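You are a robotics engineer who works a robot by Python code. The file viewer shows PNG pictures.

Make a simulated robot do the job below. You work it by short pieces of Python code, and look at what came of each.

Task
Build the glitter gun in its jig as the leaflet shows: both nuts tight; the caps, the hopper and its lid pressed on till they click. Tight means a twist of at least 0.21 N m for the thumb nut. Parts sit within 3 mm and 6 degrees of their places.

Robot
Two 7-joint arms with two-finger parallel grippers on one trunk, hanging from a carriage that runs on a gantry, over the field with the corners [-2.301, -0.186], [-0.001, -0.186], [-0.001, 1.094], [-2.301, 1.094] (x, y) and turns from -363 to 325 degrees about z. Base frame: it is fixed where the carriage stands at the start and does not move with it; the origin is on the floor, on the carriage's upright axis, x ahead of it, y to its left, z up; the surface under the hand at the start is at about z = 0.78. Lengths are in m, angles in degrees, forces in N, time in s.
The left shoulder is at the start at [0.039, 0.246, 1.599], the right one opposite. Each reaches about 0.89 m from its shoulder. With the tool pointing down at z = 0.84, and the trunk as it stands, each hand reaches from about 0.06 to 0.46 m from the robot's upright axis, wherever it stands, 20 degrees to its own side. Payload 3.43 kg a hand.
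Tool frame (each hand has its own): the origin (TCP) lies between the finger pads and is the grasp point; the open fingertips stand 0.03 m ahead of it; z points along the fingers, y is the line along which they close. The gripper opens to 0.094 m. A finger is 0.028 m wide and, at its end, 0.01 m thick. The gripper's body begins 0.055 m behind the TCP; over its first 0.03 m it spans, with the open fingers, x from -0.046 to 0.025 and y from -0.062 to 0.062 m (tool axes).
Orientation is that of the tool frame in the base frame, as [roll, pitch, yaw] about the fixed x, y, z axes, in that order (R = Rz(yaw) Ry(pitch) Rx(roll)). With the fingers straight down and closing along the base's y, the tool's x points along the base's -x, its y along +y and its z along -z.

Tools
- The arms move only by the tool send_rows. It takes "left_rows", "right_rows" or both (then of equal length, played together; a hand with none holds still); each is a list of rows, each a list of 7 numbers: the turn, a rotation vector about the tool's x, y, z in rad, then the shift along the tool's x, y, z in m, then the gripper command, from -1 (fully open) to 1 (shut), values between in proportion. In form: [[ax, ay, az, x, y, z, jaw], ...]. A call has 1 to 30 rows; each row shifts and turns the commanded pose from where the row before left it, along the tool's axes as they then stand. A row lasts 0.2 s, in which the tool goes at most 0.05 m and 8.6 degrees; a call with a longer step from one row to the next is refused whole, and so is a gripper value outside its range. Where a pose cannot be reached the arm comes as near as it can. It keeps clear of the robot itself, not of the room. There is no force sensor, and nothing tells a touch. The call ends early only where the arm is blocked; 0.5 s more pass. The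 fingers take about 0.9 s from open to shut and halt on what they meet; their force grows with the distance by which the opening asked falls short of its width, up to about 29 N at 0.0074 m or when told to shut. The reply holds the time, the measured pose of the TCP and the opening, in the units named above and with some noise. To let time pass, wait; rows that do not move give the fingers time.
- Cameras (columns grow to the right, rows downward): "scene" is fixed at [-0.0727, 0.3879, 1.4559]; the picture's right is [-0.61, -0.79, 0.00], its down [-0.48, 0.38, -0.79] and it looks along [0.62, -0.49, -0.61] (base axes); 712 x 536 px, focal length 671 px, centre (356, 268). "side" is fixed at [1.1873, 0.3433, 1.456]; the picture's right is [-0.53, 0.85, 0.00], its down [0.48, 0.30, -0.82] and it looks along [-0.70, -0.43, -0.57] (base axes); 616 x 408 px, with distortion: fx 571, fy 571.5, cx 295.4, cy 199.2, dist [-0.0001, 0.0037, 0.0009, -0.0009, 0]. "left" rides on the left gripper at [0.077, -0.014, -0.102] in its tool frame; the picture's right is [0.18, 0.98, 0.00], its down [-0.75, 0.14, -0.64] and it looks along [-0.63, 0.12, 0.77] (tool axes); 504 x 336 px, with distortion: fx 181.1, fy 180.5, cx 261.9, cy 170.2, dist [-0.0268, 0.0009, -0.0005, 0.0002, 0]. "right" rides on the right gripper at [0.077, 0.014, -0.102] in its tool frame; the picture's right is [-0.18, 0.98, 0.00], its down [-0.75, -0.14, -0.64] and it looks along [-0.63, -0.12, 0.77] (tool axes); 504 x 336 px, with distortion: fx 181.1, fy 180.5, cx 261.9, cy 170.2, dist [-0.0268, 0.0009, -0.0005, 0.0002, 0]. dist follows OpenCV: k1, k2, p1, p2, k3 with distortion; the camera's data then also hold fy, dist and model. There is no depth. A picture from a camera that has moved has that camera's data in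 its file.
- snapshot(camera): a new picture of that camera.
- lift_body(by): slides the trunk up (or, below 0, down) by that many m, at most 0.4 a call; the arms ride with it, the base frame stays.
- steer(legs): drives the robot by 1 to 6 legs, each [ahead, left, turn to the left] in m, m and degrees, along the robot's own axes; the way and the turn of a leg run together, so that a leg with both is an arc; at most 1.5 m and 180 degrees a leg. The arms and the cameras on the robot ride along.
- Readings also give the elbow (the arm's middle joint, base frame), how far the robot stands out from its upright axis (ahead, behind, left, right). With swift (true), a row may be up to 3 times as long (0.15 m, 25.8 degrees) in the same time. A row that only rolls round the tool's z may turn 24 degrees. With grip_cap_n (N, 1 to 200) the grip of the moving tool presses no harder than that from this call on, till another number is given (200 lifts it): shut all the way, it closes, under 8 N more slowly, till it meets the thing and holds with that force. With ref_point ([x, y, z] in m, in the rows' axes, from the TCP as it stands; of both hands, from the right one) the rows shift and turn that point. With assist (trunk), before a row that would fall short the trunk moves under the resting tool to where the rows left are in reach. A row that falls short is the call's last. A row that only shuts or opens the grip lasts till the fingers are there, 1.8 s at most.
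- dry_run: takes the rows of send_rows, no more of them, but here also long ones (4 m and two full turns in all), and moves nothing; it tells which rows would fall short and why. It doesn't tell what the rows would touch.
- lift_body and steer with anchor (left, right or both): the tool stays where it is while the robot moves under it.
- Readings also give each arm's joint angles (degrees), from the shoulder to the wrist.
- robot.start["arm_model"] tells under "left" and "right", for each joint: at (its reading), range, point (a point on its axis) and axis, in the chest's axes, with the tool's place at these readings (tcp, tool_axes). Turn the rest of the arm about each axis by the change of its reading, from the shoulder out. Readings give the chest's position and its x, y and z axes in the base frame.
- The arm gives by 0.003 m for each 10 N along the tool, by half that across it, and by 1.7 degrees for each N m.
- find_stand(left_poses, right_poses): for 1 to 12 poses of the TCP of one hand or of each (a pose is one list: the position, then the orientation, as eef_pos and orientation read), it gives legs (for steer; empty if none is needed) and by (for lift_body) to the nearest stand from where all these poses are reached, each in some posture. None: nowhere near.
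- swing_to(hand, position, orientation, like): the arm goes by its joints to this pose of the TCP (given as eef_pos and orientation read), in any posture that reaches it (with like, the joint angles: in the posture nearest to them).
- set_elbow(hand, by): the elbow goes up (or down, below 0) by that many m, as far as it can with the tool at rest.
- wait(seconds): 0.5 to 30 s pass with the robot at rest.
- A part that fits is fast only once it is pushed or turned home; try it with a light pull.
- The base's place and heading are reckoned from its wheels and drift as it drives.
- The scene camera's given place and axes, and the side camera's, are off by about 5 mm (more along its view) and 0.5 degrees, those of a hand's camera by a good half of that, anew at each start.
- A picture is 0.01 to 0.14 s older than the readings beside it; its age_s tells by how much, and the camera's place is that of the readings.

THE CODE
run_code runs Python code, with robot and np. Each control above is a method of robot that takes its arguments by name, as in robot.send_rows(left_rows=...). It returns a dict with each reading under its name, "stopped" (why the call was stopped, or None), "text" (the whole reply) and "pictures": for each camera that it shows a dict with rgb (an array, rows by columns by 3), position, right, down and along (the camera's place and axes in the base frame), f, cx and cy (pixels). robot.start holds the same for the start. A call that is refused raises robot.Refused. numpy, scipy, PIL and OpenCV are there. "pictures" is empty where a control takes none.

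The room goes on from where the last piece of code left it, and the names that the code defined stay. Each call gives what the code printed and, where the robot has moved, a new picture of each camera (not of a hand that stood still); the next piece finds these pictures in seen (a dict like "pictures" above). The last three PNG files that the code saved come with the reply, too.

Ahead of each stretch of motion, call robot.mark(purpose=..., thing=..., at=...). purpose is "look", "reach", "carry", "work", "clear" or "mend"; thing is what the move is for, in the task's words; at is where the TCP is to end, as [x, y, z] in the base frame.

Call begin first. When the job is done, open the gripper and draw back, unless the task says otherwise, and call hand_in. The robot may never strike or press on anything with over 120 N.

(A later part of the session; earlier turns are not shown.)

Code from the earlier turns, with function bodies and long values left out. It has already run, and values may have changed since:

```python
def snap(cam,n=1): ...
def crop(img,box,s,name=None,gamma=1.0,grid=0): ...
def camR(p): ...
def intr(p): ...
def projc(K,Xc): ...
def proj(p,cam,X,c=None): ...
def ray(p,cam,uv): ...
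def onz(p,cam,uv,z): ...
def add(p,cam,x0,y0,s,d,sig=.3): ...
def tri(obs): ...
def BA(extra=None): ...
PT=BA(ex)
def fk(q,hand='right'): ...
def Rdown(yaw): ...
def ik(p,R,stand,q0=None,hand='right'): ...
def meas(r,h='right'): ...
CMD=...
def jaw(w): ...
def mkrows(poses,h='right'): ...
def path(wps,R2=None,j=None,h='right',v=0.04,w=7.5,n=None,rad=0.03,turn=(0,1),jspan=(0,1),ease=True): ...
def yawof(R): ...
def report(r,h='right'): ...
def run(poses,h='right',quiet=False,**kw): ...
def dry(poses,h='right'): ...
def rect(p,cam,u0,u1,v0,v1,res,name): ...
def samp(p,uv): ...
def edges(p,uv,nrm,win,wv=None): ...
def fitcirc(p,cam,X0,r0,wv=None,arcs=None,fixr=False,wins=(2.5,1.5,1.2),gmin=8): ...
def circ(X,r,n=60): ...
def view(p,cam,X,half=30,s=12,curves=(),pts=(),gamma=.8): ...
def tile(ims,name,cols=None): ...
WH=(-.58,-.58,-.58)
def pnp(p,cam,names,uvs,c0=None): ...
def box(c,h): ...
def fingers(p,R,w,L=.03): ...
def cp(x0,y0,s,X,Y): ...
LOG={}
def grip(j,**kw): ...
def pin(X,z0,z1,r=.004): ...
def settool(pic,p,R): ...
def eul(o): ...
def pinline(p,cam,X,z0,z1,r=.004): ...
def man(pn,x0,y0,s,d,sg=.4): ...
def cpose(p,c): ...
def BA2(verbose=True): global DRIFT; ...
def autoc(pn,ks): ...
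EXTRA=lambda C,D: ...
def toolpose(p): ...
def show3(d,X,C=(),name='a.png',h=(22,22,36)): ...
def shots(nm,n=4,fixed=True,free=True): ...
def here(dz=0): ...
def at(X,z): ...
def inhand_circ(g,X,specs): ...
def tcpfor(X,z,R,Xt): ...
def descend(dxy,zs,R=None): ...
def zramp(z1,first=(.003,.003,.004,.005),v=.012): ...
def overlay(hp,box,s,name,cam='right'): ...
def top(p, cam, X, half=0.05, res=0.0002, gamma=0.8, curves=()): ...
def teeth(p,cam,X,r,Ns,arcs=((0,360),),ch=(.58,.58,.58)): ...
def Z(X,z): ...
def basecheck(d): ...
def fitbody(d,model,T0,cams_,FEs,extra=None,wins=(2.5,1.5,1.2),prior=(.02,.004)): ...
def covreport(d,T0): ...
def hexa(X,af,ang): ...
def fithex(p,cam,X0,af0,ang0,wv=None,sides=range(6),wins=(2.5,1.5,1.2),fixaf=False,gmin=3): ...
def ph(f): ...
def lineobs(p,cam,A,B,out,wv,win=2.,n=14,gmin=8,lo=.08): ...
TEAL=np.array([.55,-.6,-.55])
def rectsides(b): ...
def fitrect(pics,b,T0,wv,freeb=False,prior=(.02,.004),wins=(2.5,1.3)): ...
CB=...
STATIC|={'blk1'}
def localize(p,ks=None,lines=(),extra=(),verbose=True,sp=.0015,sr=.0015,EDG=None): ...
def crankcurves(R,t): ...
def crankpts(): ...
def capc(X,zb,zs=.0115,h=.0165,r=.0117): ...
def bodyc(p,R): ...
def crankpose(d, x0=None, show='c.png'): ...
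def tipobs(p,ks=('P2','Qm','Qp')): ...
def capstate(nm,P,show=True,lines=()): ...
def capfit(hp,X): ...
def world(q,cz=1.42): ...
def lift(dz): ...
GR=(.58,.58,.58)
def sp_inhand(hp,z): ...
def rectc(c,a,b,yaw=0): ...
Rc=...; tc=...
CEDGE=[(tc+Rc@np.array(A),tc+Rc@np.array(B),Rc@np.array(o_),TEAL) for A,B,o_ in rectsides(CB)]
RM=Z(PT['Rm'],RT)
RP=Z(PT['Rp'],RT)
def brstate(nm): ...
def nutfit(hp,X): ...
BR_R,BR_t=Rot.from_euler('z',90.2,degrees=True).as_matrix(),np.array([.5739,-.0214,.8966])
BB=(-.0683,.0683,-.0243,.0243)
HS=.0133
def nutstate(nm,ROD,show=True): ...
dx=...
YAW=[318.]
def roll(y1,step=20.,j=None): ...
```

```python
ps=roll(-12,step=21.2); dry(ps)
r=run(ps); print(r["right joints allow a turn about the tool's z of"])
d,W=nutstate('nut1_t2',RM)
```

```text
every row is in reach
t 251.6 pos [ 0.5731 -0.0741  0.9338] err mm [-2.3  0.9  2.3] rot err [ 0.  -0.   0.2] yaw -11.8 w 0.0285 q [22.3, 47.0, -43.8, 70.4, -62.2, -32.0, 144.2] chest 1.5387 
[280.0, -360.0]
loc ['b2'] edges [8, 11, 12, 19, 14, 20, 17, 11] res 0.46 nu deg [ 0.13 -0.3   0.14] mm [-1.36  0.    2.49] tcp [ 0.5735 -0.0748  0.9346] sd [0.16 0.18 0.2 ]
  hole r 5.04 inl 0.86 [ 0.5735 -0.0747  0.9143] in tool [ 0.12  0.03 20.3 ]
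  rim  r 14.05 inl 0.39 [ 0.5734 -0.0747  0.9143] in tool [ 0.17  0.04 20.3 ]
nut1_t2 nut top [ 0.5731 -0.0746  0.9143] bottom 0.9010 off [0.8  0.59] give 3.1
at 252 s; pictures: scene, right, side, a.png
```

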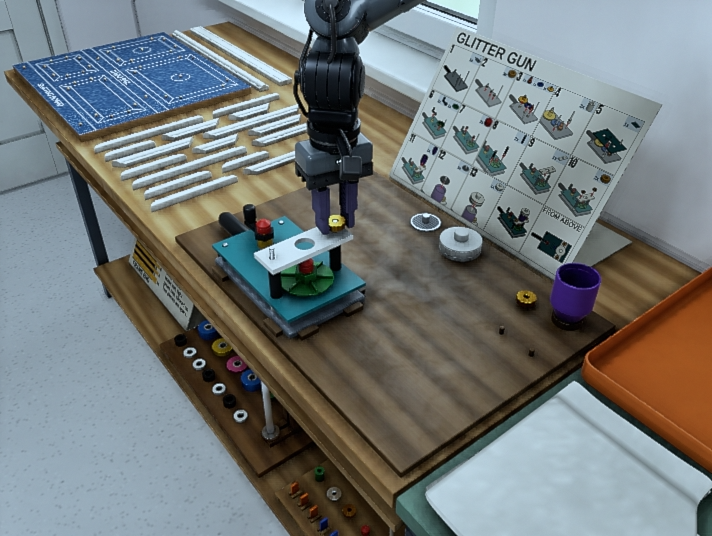

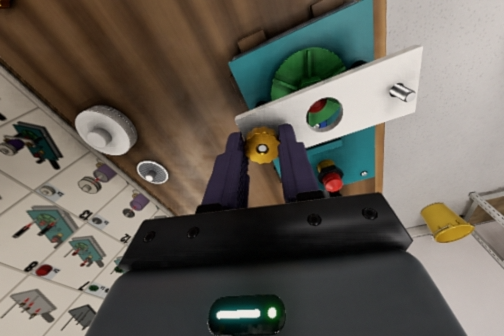

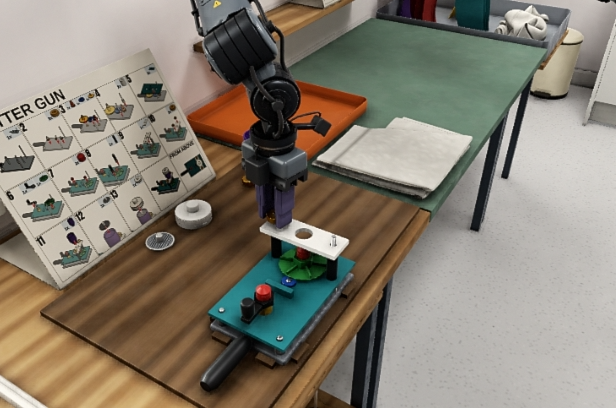

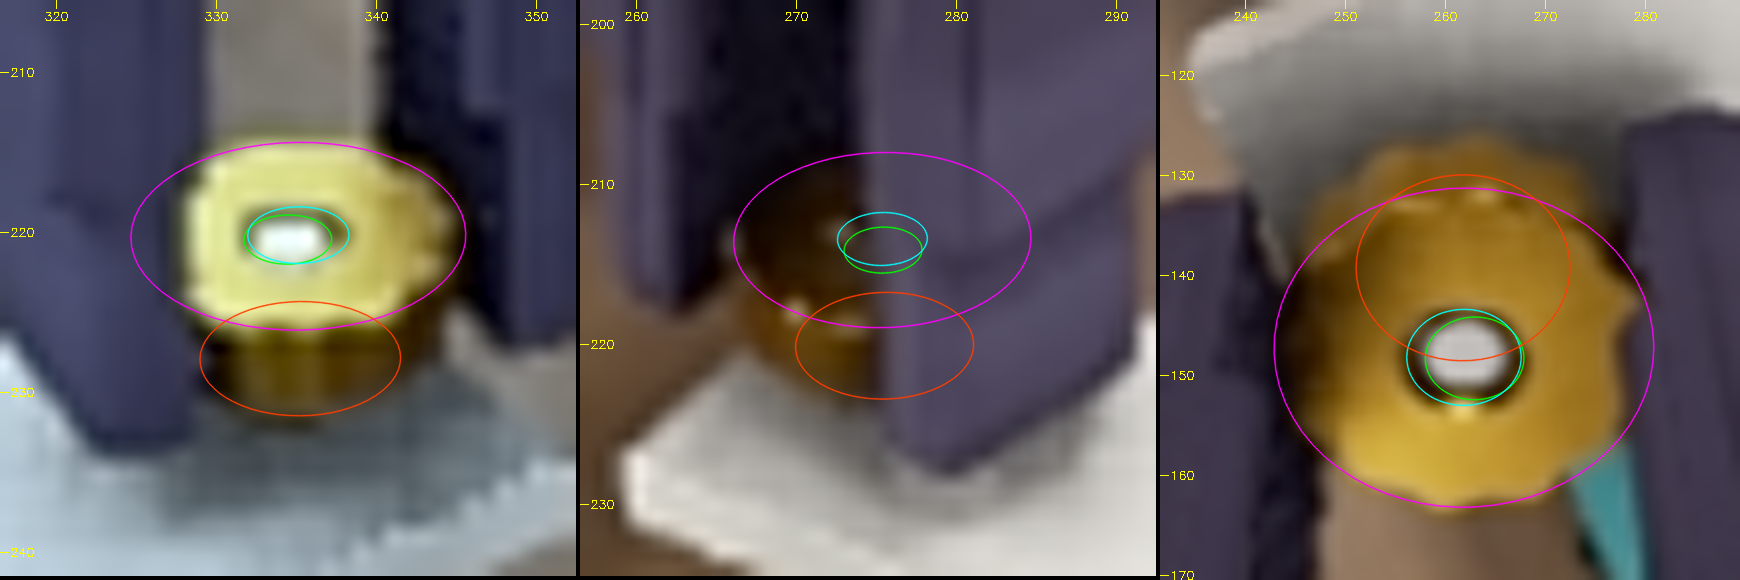

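```python
def nutz(d,ROD,z0,cams=('scene',)):
    out=[]
    for c in cams:
        f=fitcirc(d[c],c,Z(ROD,z0),.0146,(-.5,-.6,.6) if c=='scene' else (-.7,-.5,.5),gmin=8,wins=(2.5,1.5,1.2))
        if f:
            t,v=ray(d[c],c,np.array([f['uv']])); v=np.ravel(v); s=((ROD-t)[:2]@v[:2])/(v[:2]@v[:2]); out.append((t+s*v)[2]); print('  ',c,'nut top z %.4f r %.1f inl %.2f'%(out[-1],f['r']*1e3,f['inl']))
    return out
nutz(LOG['nut1_a'],RM,.923); nutz(LOG['nut1_b2'],RM,.9157)
robot.mark(purpose='work',thing='thumb nut',at=list(at(here(),.931)))
p_,R_,_=CMD['right']
r=run([(at(p_,.9315),R_,jaw(.042))])
ps=roll(318,step=23.6); r=run(ps); print(r['right_elbow'])
d=shots('nut1_o1',8); nutz(d,RM,.914); hp=d['right']; tp,tR=localize(hp,sp=.002,EDG=CEDGE); nutfit(hp,Z(RM,.914))
show3(d,Z(RM,.907),[circ(Z(RM,.914),.0149),circ(RM,.0039),circ(Z(RM,.8966),.009)],h=(18,18,29))
```

```text
scene nut top z 0.9231 r 14.5 inl 0.83
   scene nut top z 0.9150 r 14.4 inl 0.94
t 252.5 pos [ 0.5731 -0.076   0.9334] err mm [-2.3 -1.   1.9] rot err [ 0.  -0.   0.2] yaw -11.8 w 0.0425 q [22.2, 46.9, -43.8, 70.2, -61.9, -32.0, 144.1] chest 1.5387 
t 255.9 pos [ 0.5729 -0.0758  0.9329] err mm [-2.5 -0.8  1.4] rot err [ 0.02 -0.28  0.2 ] yaw -41.8 w 0.0425 q [66.9, 49.1, -123.5, 76.3, -37.1, -4.2, -152.7] chest 1.5388 
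[0.5202, -0.2385, 1.4273]
   scene nut top z 0.9140 r 14.4 inl 0.88
loc ['b2', 'nut2'] edges [8, 16, 11, 13] res 0.25 nu deg [ 0.01 -0.01  0.01] mm [-1.75  0.36  0.49] tcp [ 0.573  -0.0748  0.9323] sd [0.12 0.11 0.18]
  hole r 4.90 inl 0.94 [ 0.5733 -0.0746  0.914 ] in tool [ 0.03  0.36 18.34]
  rim  r 14.16 inl 0.58 [ 0.5735 -0.0748  0.914 ] in tool [-0.28  0.3  18.34]
at 256 s; pictures: scene, right, side, a.png
```

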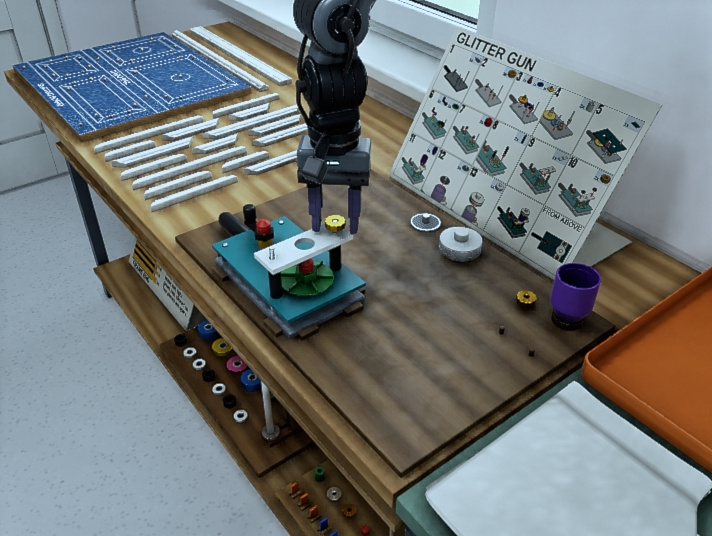

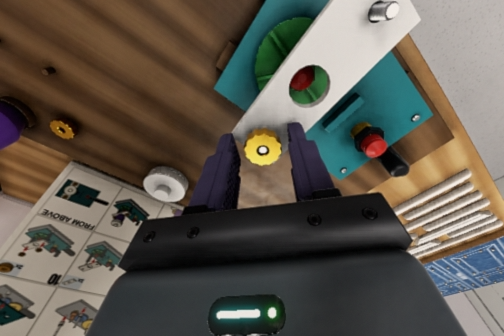

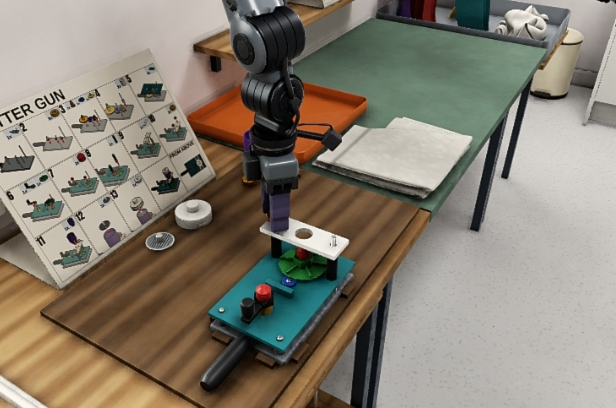

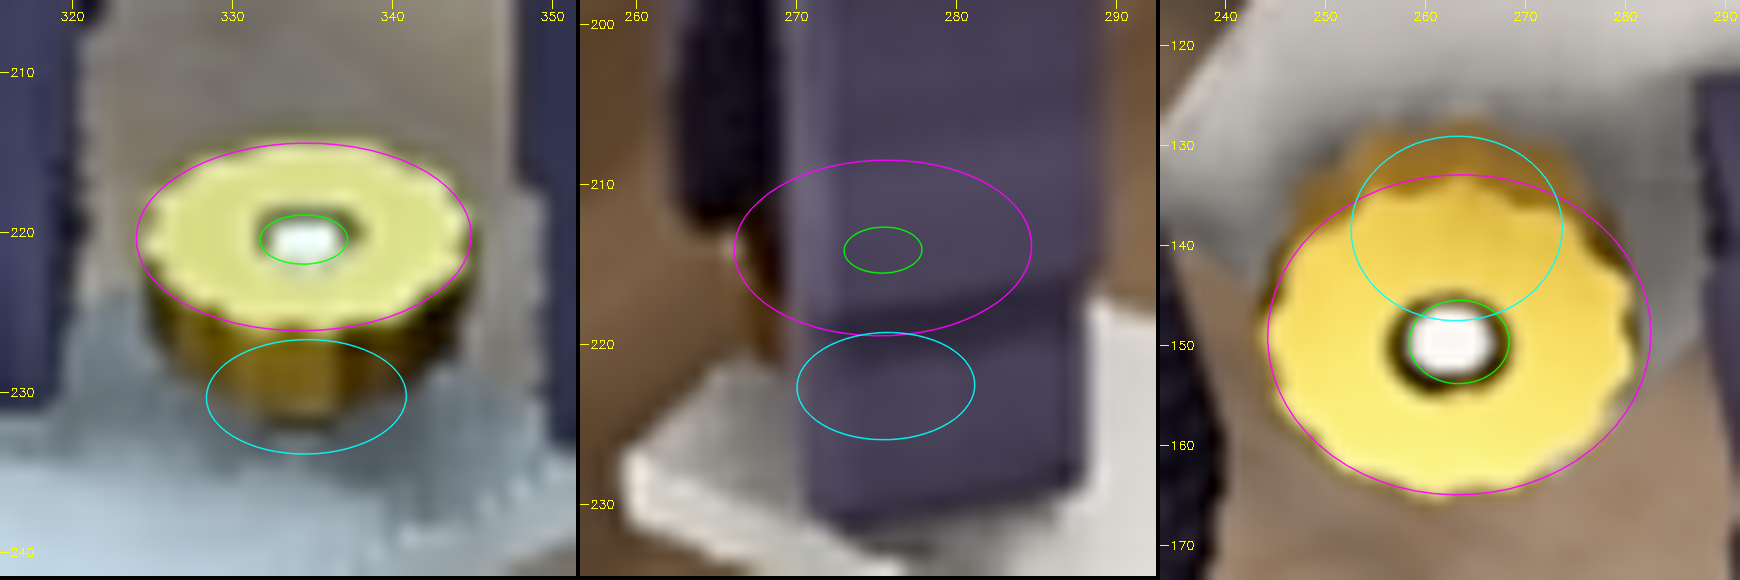

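```python
def phase(hp,X,r0=.0146):
    # phase of the 12 lobes in tool axes, from the nut's outline in the hand camera
    tp,tR=toolpose(hp); a=np.radians(np.arange(0,360,2.)); a=a[(abs(np.sin(a))<.8)]
    dirs=np.c_[np.cos(a),np.sin(a),0*a]@tR.T; rr=np.linspace(r0-.0014,r0+.0014,9)
    I=samp(hp,proj(hp,'right',(X+rr[None,:,None]*dirs[:,None,:]).reshape(-1,3)).reshape(len(a),9,2))
    v=(I@np.array([.5,.5,-.6])).mean(1); out=[]
    for m in [np.cos(a)<0,np.cos(a)>0]:
        A=np.c_[np.cos(12*a[m]),np.sin(12*a[m]),np.ones(m.sum()),np.sin(a[m]),np.sin(a[m])**2,np.sin(a[m])**3]
        c=np.linalg.lstsq(A,v[m],rcond=None)[0]; out.append((round(float(np.degrees(np.arctan2(c[1],c[0]))/12%30),1),round(float(np.hypot(*c[:2])),1)))
    return out
def nutphase(nm,zt):
    d=shots(nm,4,fixed=False); hp=d['right']; tp,tR=toolpose(hp)
    f=fitcirc(hp,'right',tp+tR@[0,0,zt],.0049,(.7,.7,.1),gmin=6); X=f['X'] if f else tp+tR@[0,0,zt]
    ph_=phase(hp,X); print('  ',nm,'lobes',ph_,'in tool',(tR.T@(X-tp)*1e3).round(2)); return ph_
for k in ['nut1_over','nut1_a','nut1_b2','nut1_t1','nut1_t2']:
    hp=LOG[k]['right']; tp,tR=toolpose(hp); print(k,phase(hp,tp+tR@[.0003,0,.0203]))
for s in [2,3]:
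    r=grip(1.0); nutphase('nut1_s%da'%s,.018)
    r=run(roll(-26,step=23.6)); print(r['right_elbow']); nutphase('nut1_s%db'%s,.018)
    if s==3: break
    p_,R_,_=CMD['right']; r=run([(at(p_,.931),R_,jaw(.042))])
    r=run(roll(326,step=23.6))
    d=shots('nut1_o%d'%s,8); nutz(d,RM,.913)
d=shots('nut1_t3',8); nutz(d,RM,.912)
tile([crop(LOG[k]['right']['rgbf'],(234,120,290,176),8,None,.7,10) for k in ['nut1_s2a','nut1_s2b','nut1_s3a','nut1_s3b']],'b.png',cols=4)
tile([view(LOG[k]['scene'],'scene',Z(RM,.907),18,12,[circ(Z(RM,.9099),.0149),circ(RM,.0039)]) for k in ['nut1_b2','nut1_o1','nut1_o2','nut1_t3']],'a.png',cols=4)
```

```text
nut1_over [(22.1, 14.0), (24.3, 9.3)]
nut1_a [(22.0, 13.8), (23.9, 7.1)]
nut1_b2 [(19.7, 12.9), (20.4, 7.2)]
nut1_t1 [(17.9, 12.5), (24.5, 5.4)]
nut1_t2 [(16.8, 11.7), (23.8, 2.4)]
t 256.9 pos [ 0.573  -0.0756  0.933 ] err mm [-2.4 -0.6  1.5] rot err [ 0.08 -0.21  0.1 ] yaw -41.9 w 0.0282 q [66.9, 49.1, -123.4, 76.3, -37.2, -4.2, -152.6] chest 1.5388 
   nut1_s2a lobes [(17.7, 11.7), (17.4, 5.1)] in tool [ 0.05  0.1  18.  ]
t 260.4 pos [ 0.5742 -0.0751  0.9311] err mm [-1.2 -0.1 -0.4] rot err [ 0.09 -0.04 -0.4 ] yaw -26.4 w 0.0282 q [19.9, 45.2, -38.9, 69.4, -62.6, -34.5, 155.7] chest 1.5407 
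[0.4358, -0.304, 1.3119]
   nut1_s2b lobes [(16.7, 11.6), (16.9, 3.7)] in tool [-0.12  0.09 18.  ]
t 261.1 pos [ 0.5737 -0.0743  0.9315] err mm [-1.7  0.7  0.5] rot err [ 0.   -0.22 -0.1 ] yaw -26.1 w 0.0426 q [20.0, 45.2, -39.0, 69.4, -62.6, -34.4, 155.4] chest 1.5407 
t 264.6 pos [ 0.5736 -0.0751  0.9323] err mm [-1.8 -0.1  1.3] rot err [-0.25 -0.19  0.3 ] yaw -33.7 w 0.0426 q [67.7, 48.4, -125.5, 76.0, -36.1, -3.6, -159.8] chest 1.5395 
   scene nut top z 0.9129 r 14.4 inl 0.92
t 265.6 pos [ 0.5738 -0.0749  0.9316] err mm [-1.6  0.1  0.6] rot err [-0.17 -0.25  0.3 ] yaw -33.7 w 0.0287 q [67.7, 48.3, -125.5, 75.9, -36.1, -3.6, -159.8] chest 1.5395 
   nut1_s3a lobes [(7.8, 8.7), (7.5, 8.5)] in tool [ 0.53  0.04 18.  ]
t 269.1 pos [ 0.5731 -0.0748  0.9308] err mm [-2.3  0.2 -0.2] rot err [ 0.05 -0.13 -0.4 ] yaw -26.4 w 0.0287 q [19.9, 45.2, -38.8, 69.4, -62.6, -34.5, 155.7] chest 1.5386 
[0.4358, -0.3079, 1.3108]
   nut1_s3b lobes [(9.5, 8.3), (7.9, 6.7)] in tool [ 0.41  0.06 18.  ]
   scene nut top z 0.9118 r 14.3 inl 0.90
at 269 s; pictures: scene, right, side, b.png, a.png
```

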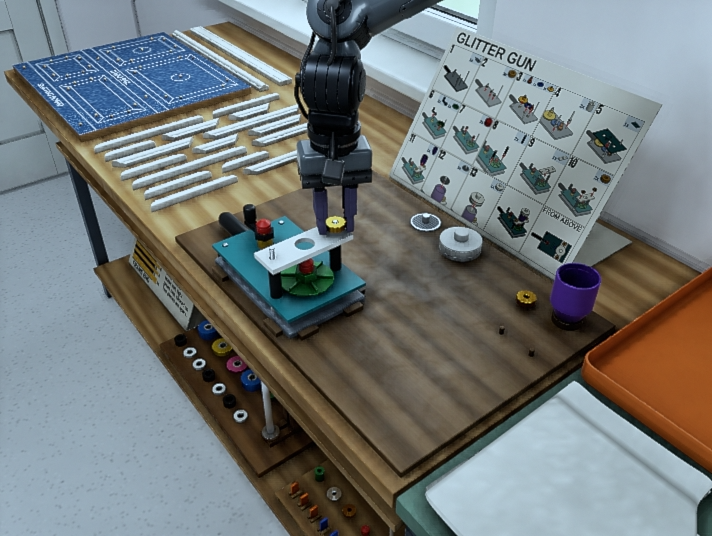

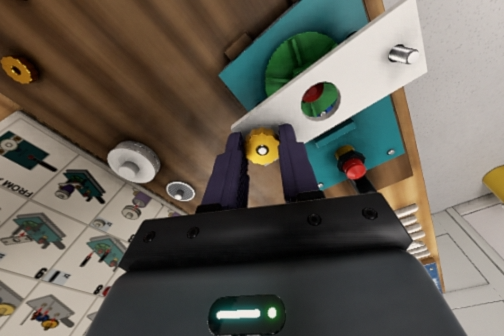

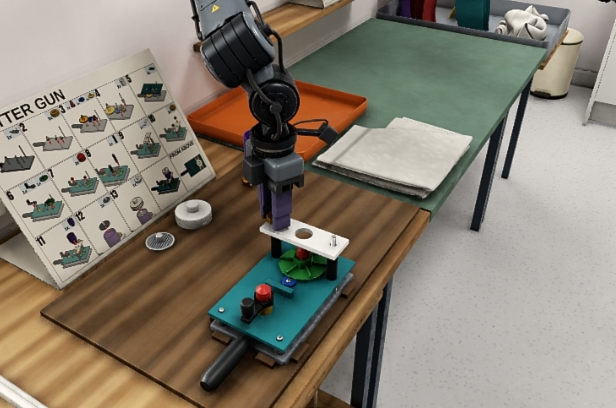

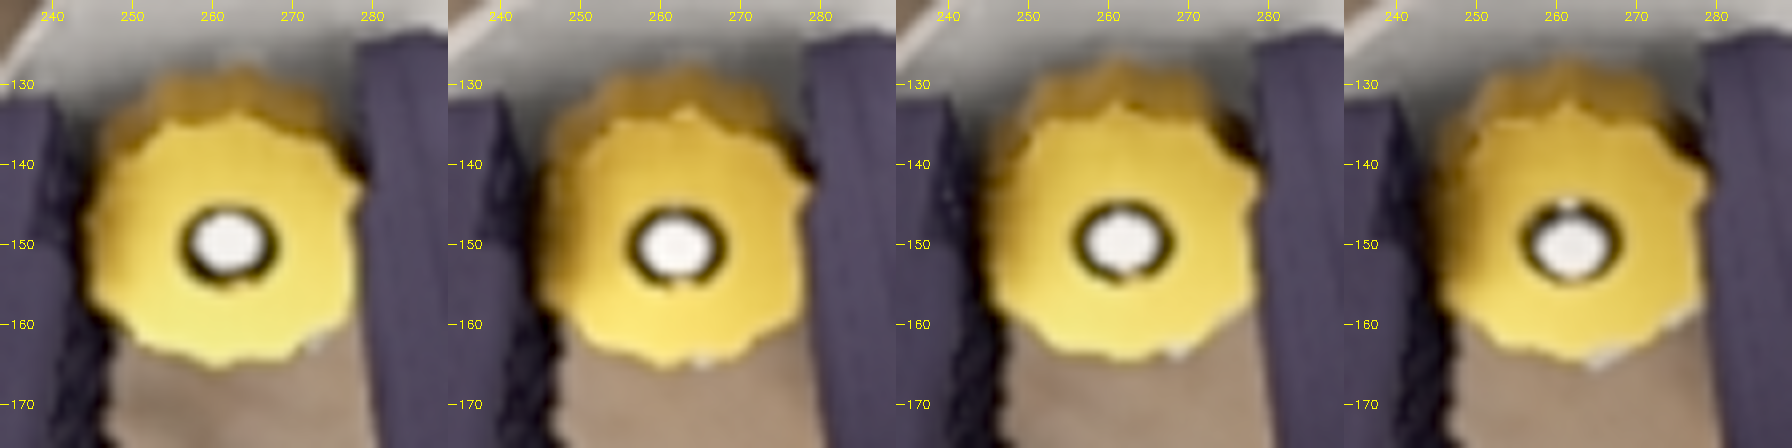

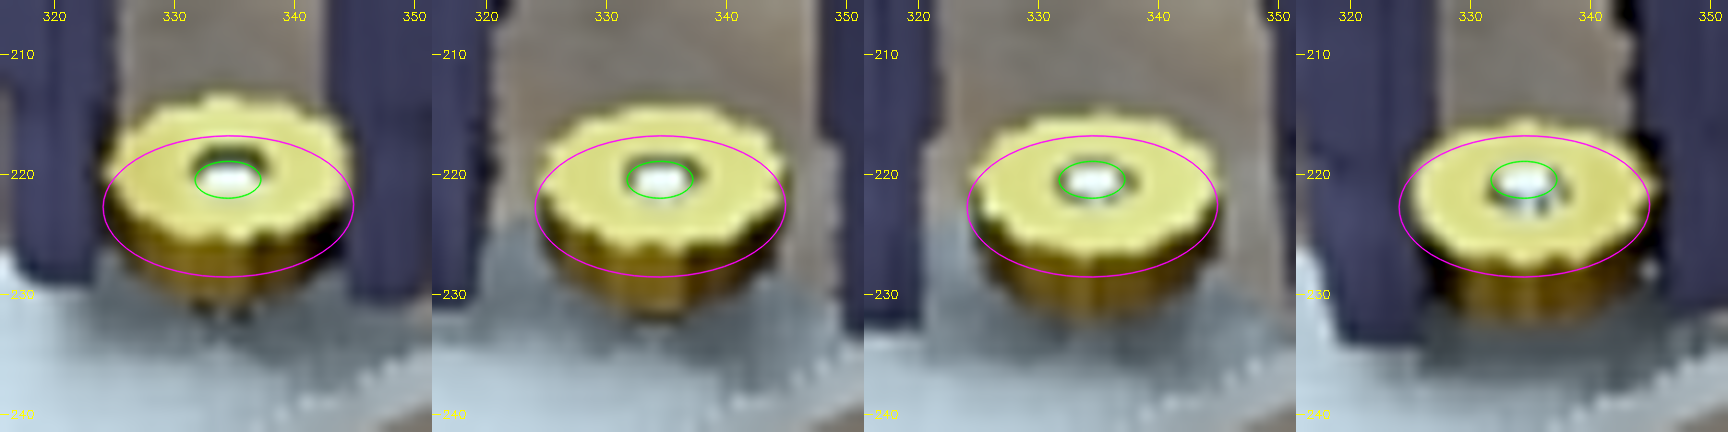

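```python
def dph(a,b): return (a-b+15)%30-15
def pmean(ph_):
    z=sum(w*np.exp(1j*np.radians(p*12)) for p,w in ph_); return np.degrees(np.angle(z))/12%30
def rewind(z,y=326):
    p_,R_,_=CMD['right']; run([(at(p_,z),R_,jaw(.042))],quiet=True); return run(roll(y,step=23.6))
def stroke(nm,zt,stops):
    r=grip(1.0); p0=pmean(nutphase(nm+'a',zt))
    for i,y in enumerate(stops):
        r=run(roll(y,step=23.6)); p1=pmean(nutphase(nm+'b%d'%i,zt)); e=dph(p1,p0)
        ye=(yawof(meas(r)[1])-y+180)%360-180; print('   slip %.1f yaw lag %.1f'%(e,ye))
        if abs(e)>4 or ye>.6: return True
    return False
rewind(.9305); d=shots('nut1_o3',8); nutz(d,RM,.912)
t=stroke('nut1_s4',.0195,[150,-26])
d=shots('nut1_t4',8); nutz(d,RM,.911); print(t)
```

```text
t 273.5 pos [ 0.5738 -0.0755  0.9328] err mm [-1.6 -0.5  2.3] rot err [ 0.17 -0.11  0.1 ] yaw -33.9 w 0.0413 q [67.1, 48.7, -124.4, 75.9, -36.5, -3.7, -160.2] chest 1.5389 
   scene nut top z 0.9117 r 14.4 inl 0.89
t 274.6 pos [ 0.5738 -0.075   0.9333] err mm [-1.6  0.   2.8] rot err [ 0.3  -0.08  0.2 ] yaw -33.8 w 0.0289 q [67.1, 48.8, -124.4, 76.1, -36.4, -3.9, -160.3] chest 1.5389 
   nut1_s4a lobes [(2.3, 9.2), (2.2, 13.8)] in tool [ 0.1   0.08 19.5 ]
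t 276.6 pos [ 0.5734 -0.0746  0.9314] err mm [-2.   0.4  0.9] rot err [ 0.15  0.26 -0.2 ] yaw 149.8 w 0.0289 q [43.4, 52.6, -82.5, 72.7, -51.9, -15.9, -1.7] chest 1.5375 
   nut1_s4b0 lobes [(2.0, 8.3), (1.3, 9.7)] in tool [ 0.06  0.03 19.5 ]
   slip -0.6 yaw lag -0.2
t 278.6 pos [ 0.5731 -0.0743  0.9304] err mm [-2.3  0.7 -0.1] rot err [ 0.05 -0.13 -0.2 ] yaw -26.2 w 0.0289 q [20.6, 45.6, -40.2, 69.5, -62.5, -33.8, 156.2] chest 1.5389 
   nut1_s4b1 lobes [(1.9, 9.5), (2.1, 10.4)] in tool [ 0.07  0.06 19.5 ]
   slip -0.2 yaw lag -0.2
   scene nut top z 0.9105 r 14.6 inl 0.85
False
at 279 s; pictures: scene, side
```

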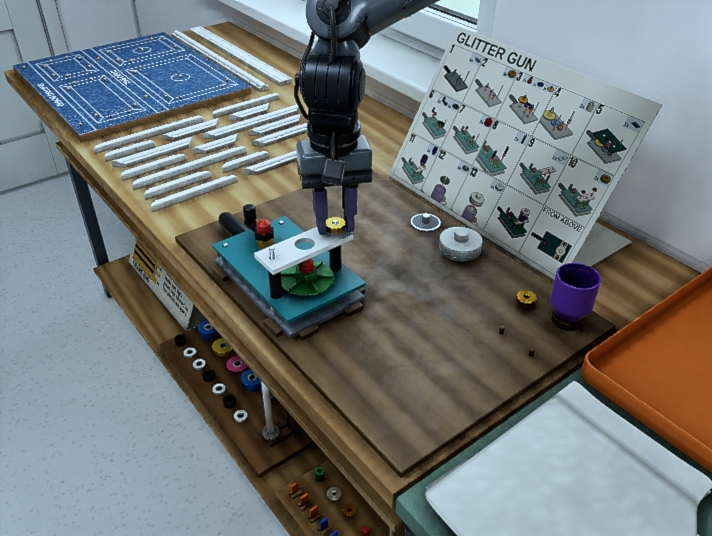

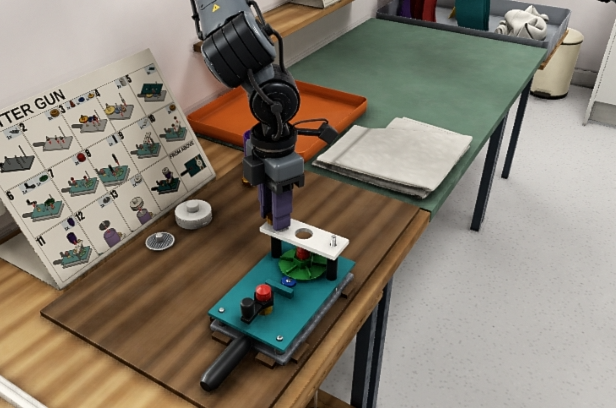

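```python
rewind(.930); d=shots('nut1_o4',8); nutz(d,RM,.9105)
t=stroke('nut1_s5',.020,[256,186,116,46,-26])
d=shots('nut1_t5',8); nutz(d,RM,.910); print(t)
```

```text
t 282.9 pos [ 0.573  -0.0742  0.9306] err mm [-2.4  0.8  0.6] rot err [ 0.17 -0.11  0.2 ] yaw -33.8 w 0.0421 q [67.4, 48.6, -124.7, 76.1, -36.5, -3.7, -160.1] chest 1.5395 
   scene nut top z 0.9104 r 14.3 inl 0.89
t 283.9 pos [ 0.5726 -0.0742  0.9307] err mm [-2.8  0.8  0.7] rot err [ 0.25 -0.17  0.2 ] yaw -33.8 w 0.0289 q [67.4, 48.7, -124.6, 76.2, -36.4, -3.8, -160.1] chest 1.5395 
   nut1_s5a lobes [(23.7, 10.7), (25.8, 8.6)] in tool [-0.45  0.06 20.  ]
t 285.0 pos [ 0.5727 -0.0769  0.9304] err mm [-2.7 -1.9  0.4] rot err [0.12 0.07 0.4 ] yaw -103.6 w 0.0287 q [58.3, 51.7, -108.0, 74.9, -43.5, -8.1, -98.0] chest 1.5369 
   nut1_s5b0 lobes [(21.1, 8.3), (2.9, 4.9)] in tool [ 0.62  0.03 20.  ]
   slip -0.7 yaw lag 0.4
t 286.1 pos [ 0.5723 -0.0738  0.9326] err mm [-3.1  1.2  2.6] rot err [0.2  0.02 0.7 ] yaw -173.3 w 0.0287 q [47.6, 52.9, -89.9, 73.8, -49.4, -13.9, -35.6] chest 1.5369 
   nut1_s5b1 lobes [(8.2, 4.7), (8.6, 1.3)] in tool [-0.25  0.04 20.  ]
   slip 13.7 yaw lag 0.7
   scene nut top z 0.9097 r 14.4 inl 0.28
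True
at 286 s; pictures: scene, right, side
```

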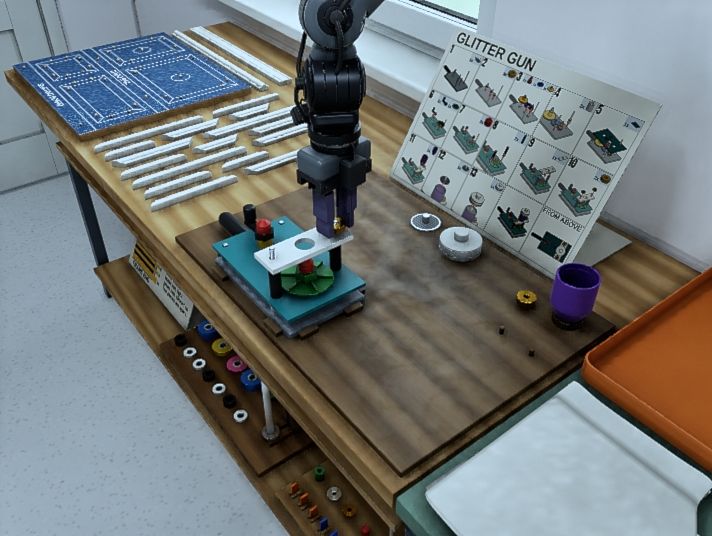

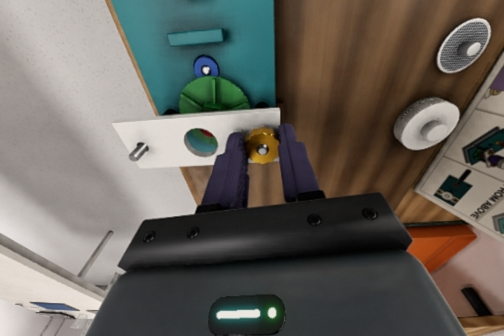

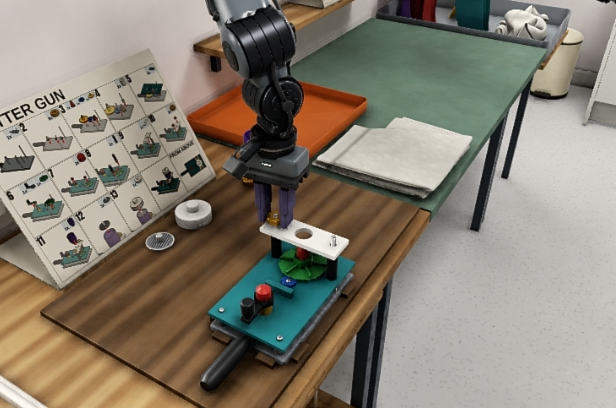

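```python
r=run(roll(171,step=5)); nutphase('nut1_s5c',.020)
ims=[]
for k in ['nut1_s5a','nut1_s5b0','nut1_s5b1','nut1_s5c']:
    hp=LOG[k]['right']; tp,tR=toolpose(hp); f=fitcirc(hp,'right',tp+tR@[0,0,.0205],.0049,(.7,.7,.1),gmin=6)
    X=f['X']; C=[np.array([X+.012*u,X+.019*u]) for u in [np.array([np.cos(a),np.sin(a),0]) for a in np.radians(np.arange(0,360,30))]]
    ims.append(top(hp,'right',X,.022,.0001,gamma=.7,curves=C))
tile(ims,'a.png',cols=4)
```

```text
t 286.9 pos [ 0.5728 -0.0749  0.9305] err mm [-2.6  0.1  0.5] rot err [0.23 0.17 0.4 ] yaw 171.4 w 0.029 q [45.5, 52.8, -86.1, 73.2, -50.7, -14.9, -21.9] chest 1.5369 
   nut1_s5c lobes [(25.0, 10.8), (27.0, 5.7)] in tool [-0.75  0.05 20.  ]
at 287 s; pictures: scene, right, side, a.png
```

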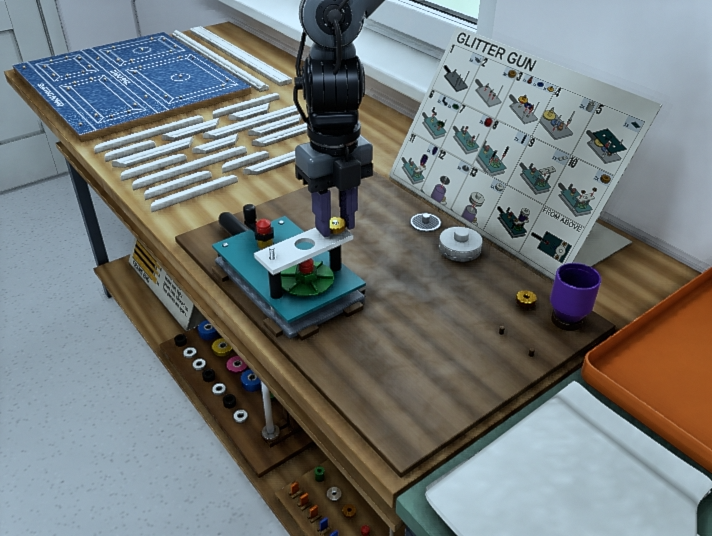

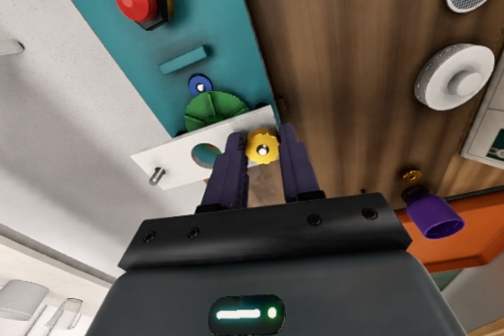

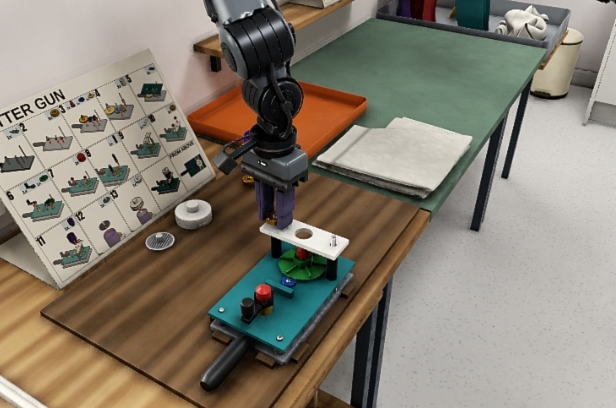

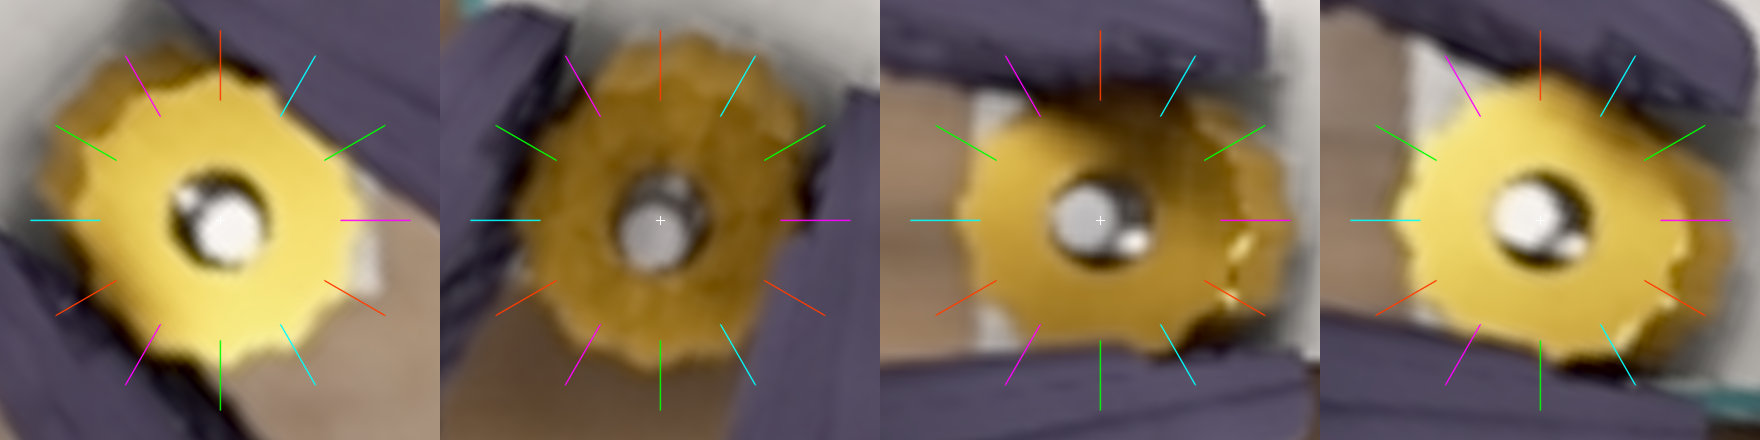

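```python
robot.mark(purpose='clear',thing='thumb nut',at=list(at(here(),.96)))
r=grip(jaw(.046))
X=PT['nut2']; STATIC.discard('nut2'); R=Rdown(197); YAW[0]=197
ps=path([at(here(),.965),[.46,-.19,.94],at(X,.89),at(X,.825)],R,rad=.03,turn=(.1,.7)); print(len(ps)); dry(ps)
robot.mark(purpose='reach',thing='thumb nut',at=list(at(X,.825)))
r=run(ps); print(r['right_elbow'])
d=shots('nut2_pre',8); hp=d['right']; f,g=nutfit(hp,X)
show3(d,X+[-.01,0,.02],[circ(X,.0149),circ(f['X'],f['r'])],h=(58,58,58))
Rc2,tc2,_=fitrect([(d[c],c) for c in ['scene','side']],CB,(Rc,tc),TEAL,prior=(.003,.002))
Rb,tb,_=fitrect([(d['scene'],'scene'),(d['side'],'side')],BB,(BR_R,BR_t),WH,prior=(.01,.004))
fs=[fitcirc(d[c],c,tb,.014,GR) for c in ['scene','side']]; print([(f['X'],f['r'],f['inl']) for f in fs]); nutz(d,RM,.910,('scene','side'))
tile([view(d[c],c,Z(K,.905),16,14,[circ(Z(K,.9099),.0149),circ(K,.0036),circ(Z(K,.8966),.0045)]) for K in [RM,RP] for c in ['scene','side']],'b.png',cols=4)
```

```text
t 287.7 pos [ 0.5732 -0.0762  0.9312] err mm [-2.2 -1.2  1.2] rot err [0.23 0.17 0.3 ] yaw 171.3 w 0.0458 q [46.3, 52.5, -87.9, 72.8, -49.9, -14.2, -21.3] chest 1.5389 
13
every row is in reach
t 290.7 pos [ 0.3699 -0.2773  0.8258] err mm [-2.1 -0.6  0.8] rot err [ 0.03 -0.1   0.2 ] yaw -162.8 w 0.0458 q [20.8, 60.8, -104.4, 86.6, -8.7, -23.8, -51.2] chest 1.5381 
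[0.44, -0.3771, 1.3569]
  hole r 4.43 inl 0.76 [ 0.3726 -0.2762  0.8042] in tool [ 1.25 -0.3  20.97]
  rim  r 14.58 inl 0.43 [ 0.3723 -0.2763  0.8042] in tool [ 0.92 -0.24 20.97]
rect n 90 med res 0.27 t [ 0.5738 -0.0211  0.8287] rot [ 0.05  0.01 -0.35] [-0.055   0.1652 -0.068   0.0683]
rect n 102 med res 0.44 t [ 0.574  -0.0216  0.8964] rot [ 0.14 -0.19 90.22] [-0.0683  0.0683 -0.0243  0.0243]
[(array([ 0.5738, -0.0213,  0.8964]), np.float64(0.014163911273964326), np.float64(1.0)), (array([ 0.5737, -0.0218,  0.8964]), np.float64(0.014138457961244464), np.float64(1.0))]
   scene nut top z 0.9101 r 14.4 inl 0.86
   side nut top z 0.9105 r 14.6 inl 0.76
at 291 s; pictures: scene, right, side, a.png, b.png
```

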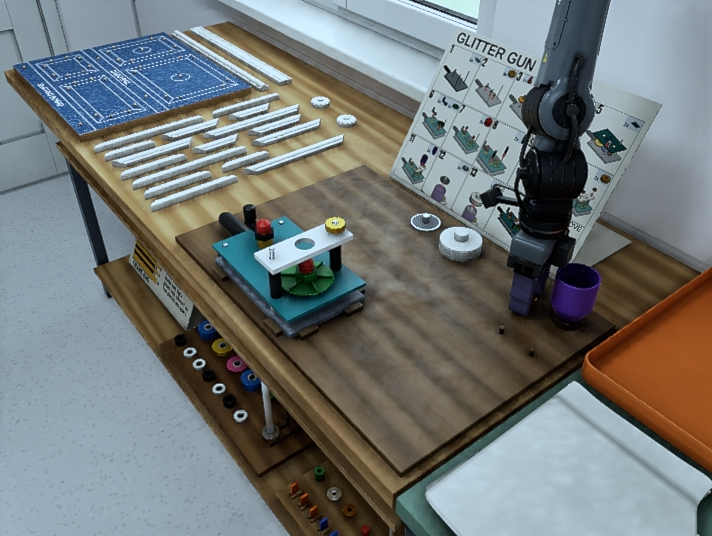

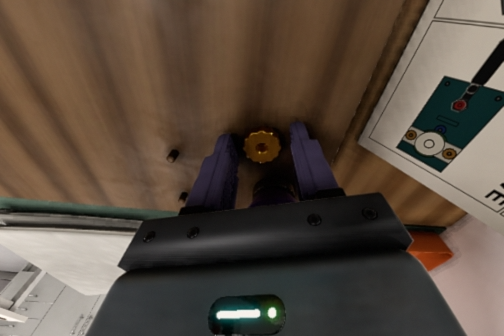

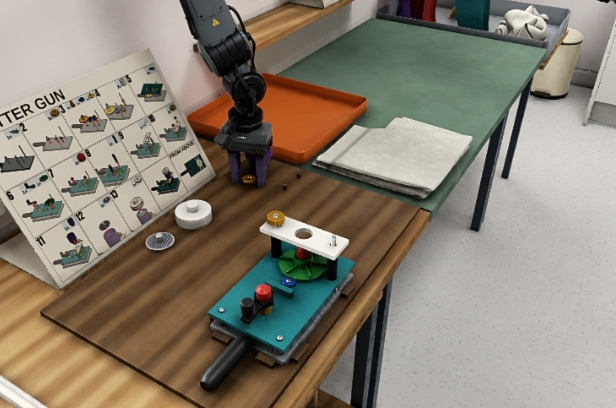

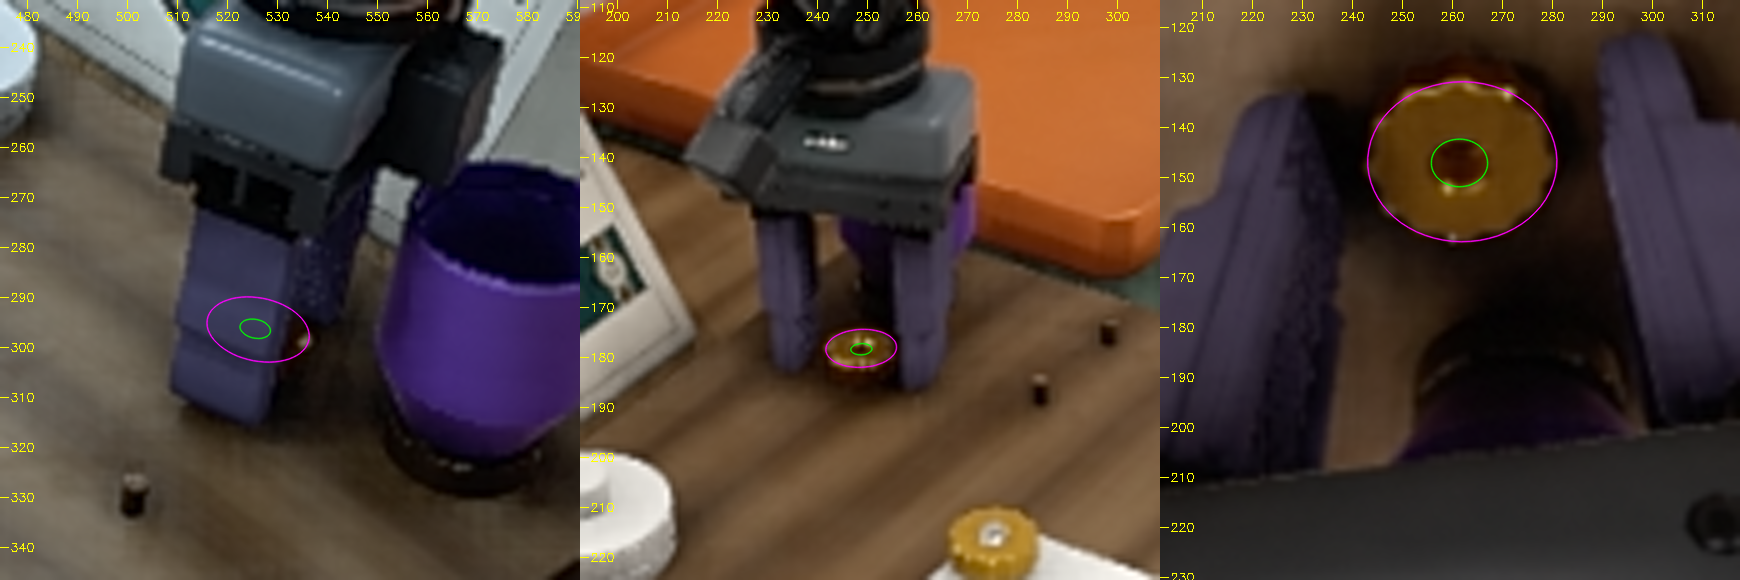

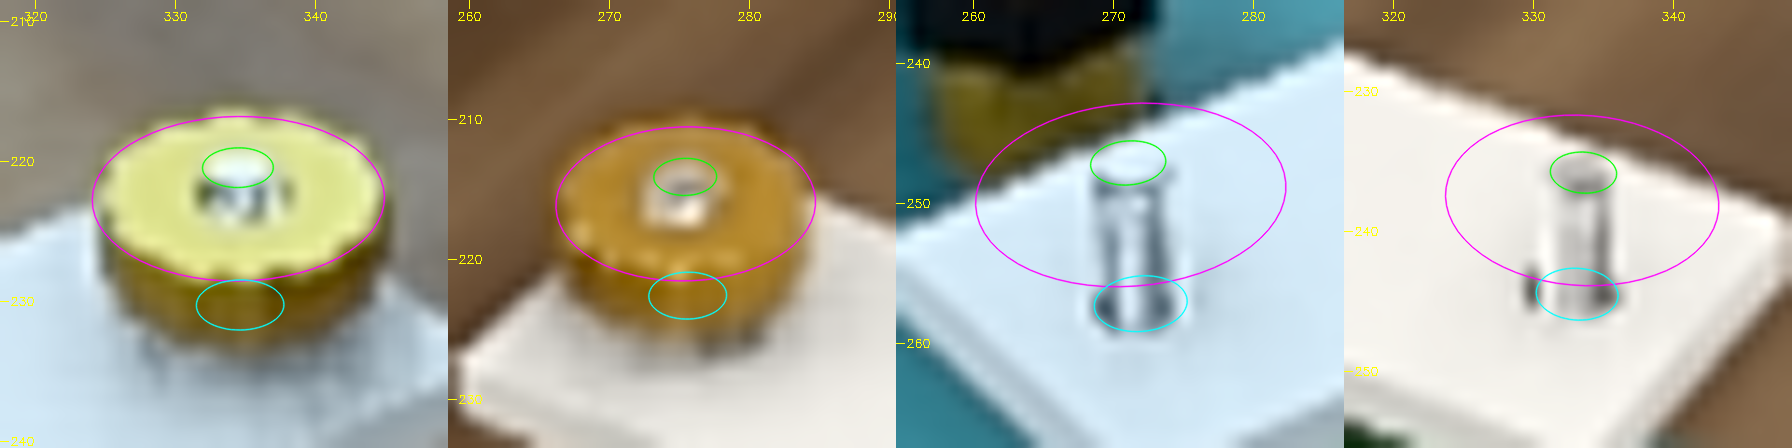

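```python
p_,R_,j_=CMD['right']; p_=p_+R_@[.0009,0,0]
r=run([(p_,R_,jaw(.036)),(p_,R_,1.0)])
d=shots('nut2_grip',6,fixed=False); hp=d['right']; f,g=nutfit(hp,X)
tp,tR=toolpose(hp); Xt=np.array([(tR.T@(f['X']-tp))[0],0,.021]); print(Xt)
T=tcpfor(RP,.9535,R,Xt)+[.001,0,0]
ps=path([at(here(),.90),[.47,-.11,.975],at(T,.982),T],R,rad=.03); print(len(ps)); dry(ps)
robot.mark(purpose='carry',thing='thumb nut',at=list(T))
r=run(ps)
def nutstate(nm,ROD,show=True):
    d=shots(nm,8); hp=d['right']; ex=[]; tp,tR=localize(hp,sp=.003,EDG=CEDGE); f,g=nutfit(hp,tp+tR@Xt)
    W=tp+tR@Xt; print(nm,'nut top',W,'bottom %.4f'%(W[2]-HS),'off',((ROD-W)[:2]*1e3).round(2),'give %.1f'%((tp[2]-here()[2])*1e3))
    for c in ['scene','side']:
        q=fitcirc(d[c],c,W,.0046,(.7,.7,.1),gmin=10)
        if q and q['inl']>.5: print('  ',c,'hole',((q['X']-W)[:2]*1e3).round(2),round(q['r']*1e3,1),round(q['inl'],2))
    if show: show3(d,W-[0,0,.008],[circ(W,.0149),circ(ROD,.0039),circ(W,.0045),circ(W-[0,0,HS],.009)],h=(18,18,29))
    return d,W
d,W=nutstate('nut2_over',RP)
```

```text
t 291.8 pos [ 0.3705 -0.2762  0.8255] err mm [-2.3  0.2  0.5] rot err [ 0.03 -0.1   0.2 ] yaw -162.8 w 0.0288 q [20.9, 60.7, -104.3, 86.6, -8.9, -23.8, -51.1] chest 1.5381 
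  hole r 4.18 inl 0.47 [ 0.3726 -0.2758  0.8042] in tool [ 0.42 -0.45 20.89]
  rim  r 14.60 inl 0.33 [ 0.3722 -0.2763  0.8042] in tool [-0.12 -0.07 20.89]
[0.0004 0.     0.021 ]
16
every row is in reach
t 295.5 pos [0.5712 0.0329 0.9553] err mm [-3.2  1.1  1.8] rot err [0.1  0.03 0.3 ] yaw -162.7 w 0.0288 q [54.2, 39.6, -88.7, 64.0, -57.6, -14.5, -42.0] chest 1.5392 
loc ['b2'] edges [10, 14, 3] res 0.31 nu deg [-0.01  0.    0.03] mm [-2.19 -0.02  1.55] tcp [0.5714 0.0321 0.9555] sd [0.59 0.25 0.41]
  hole r 4.42 inl 0.61 [0.5701 0.0312 0.9345] in tool [-1.5   0.45 21.  ]
  rim  r 14.50 inl 0.33 [0.5709 0.0324 0.9345] in tool [-0.31 -0.4  21.  ]
nut2_over nut top [0.5718 0.0322 0.9345] bottom 0.9212 off [ 2.   -0.28] give 2.0
   scene hole [-2.11 -0.9 ] 2.2 0.71
   side hole [-0.05 -0.17] 4.4 1.0
at 295 s; pictures: scene, right, side, a.png
```

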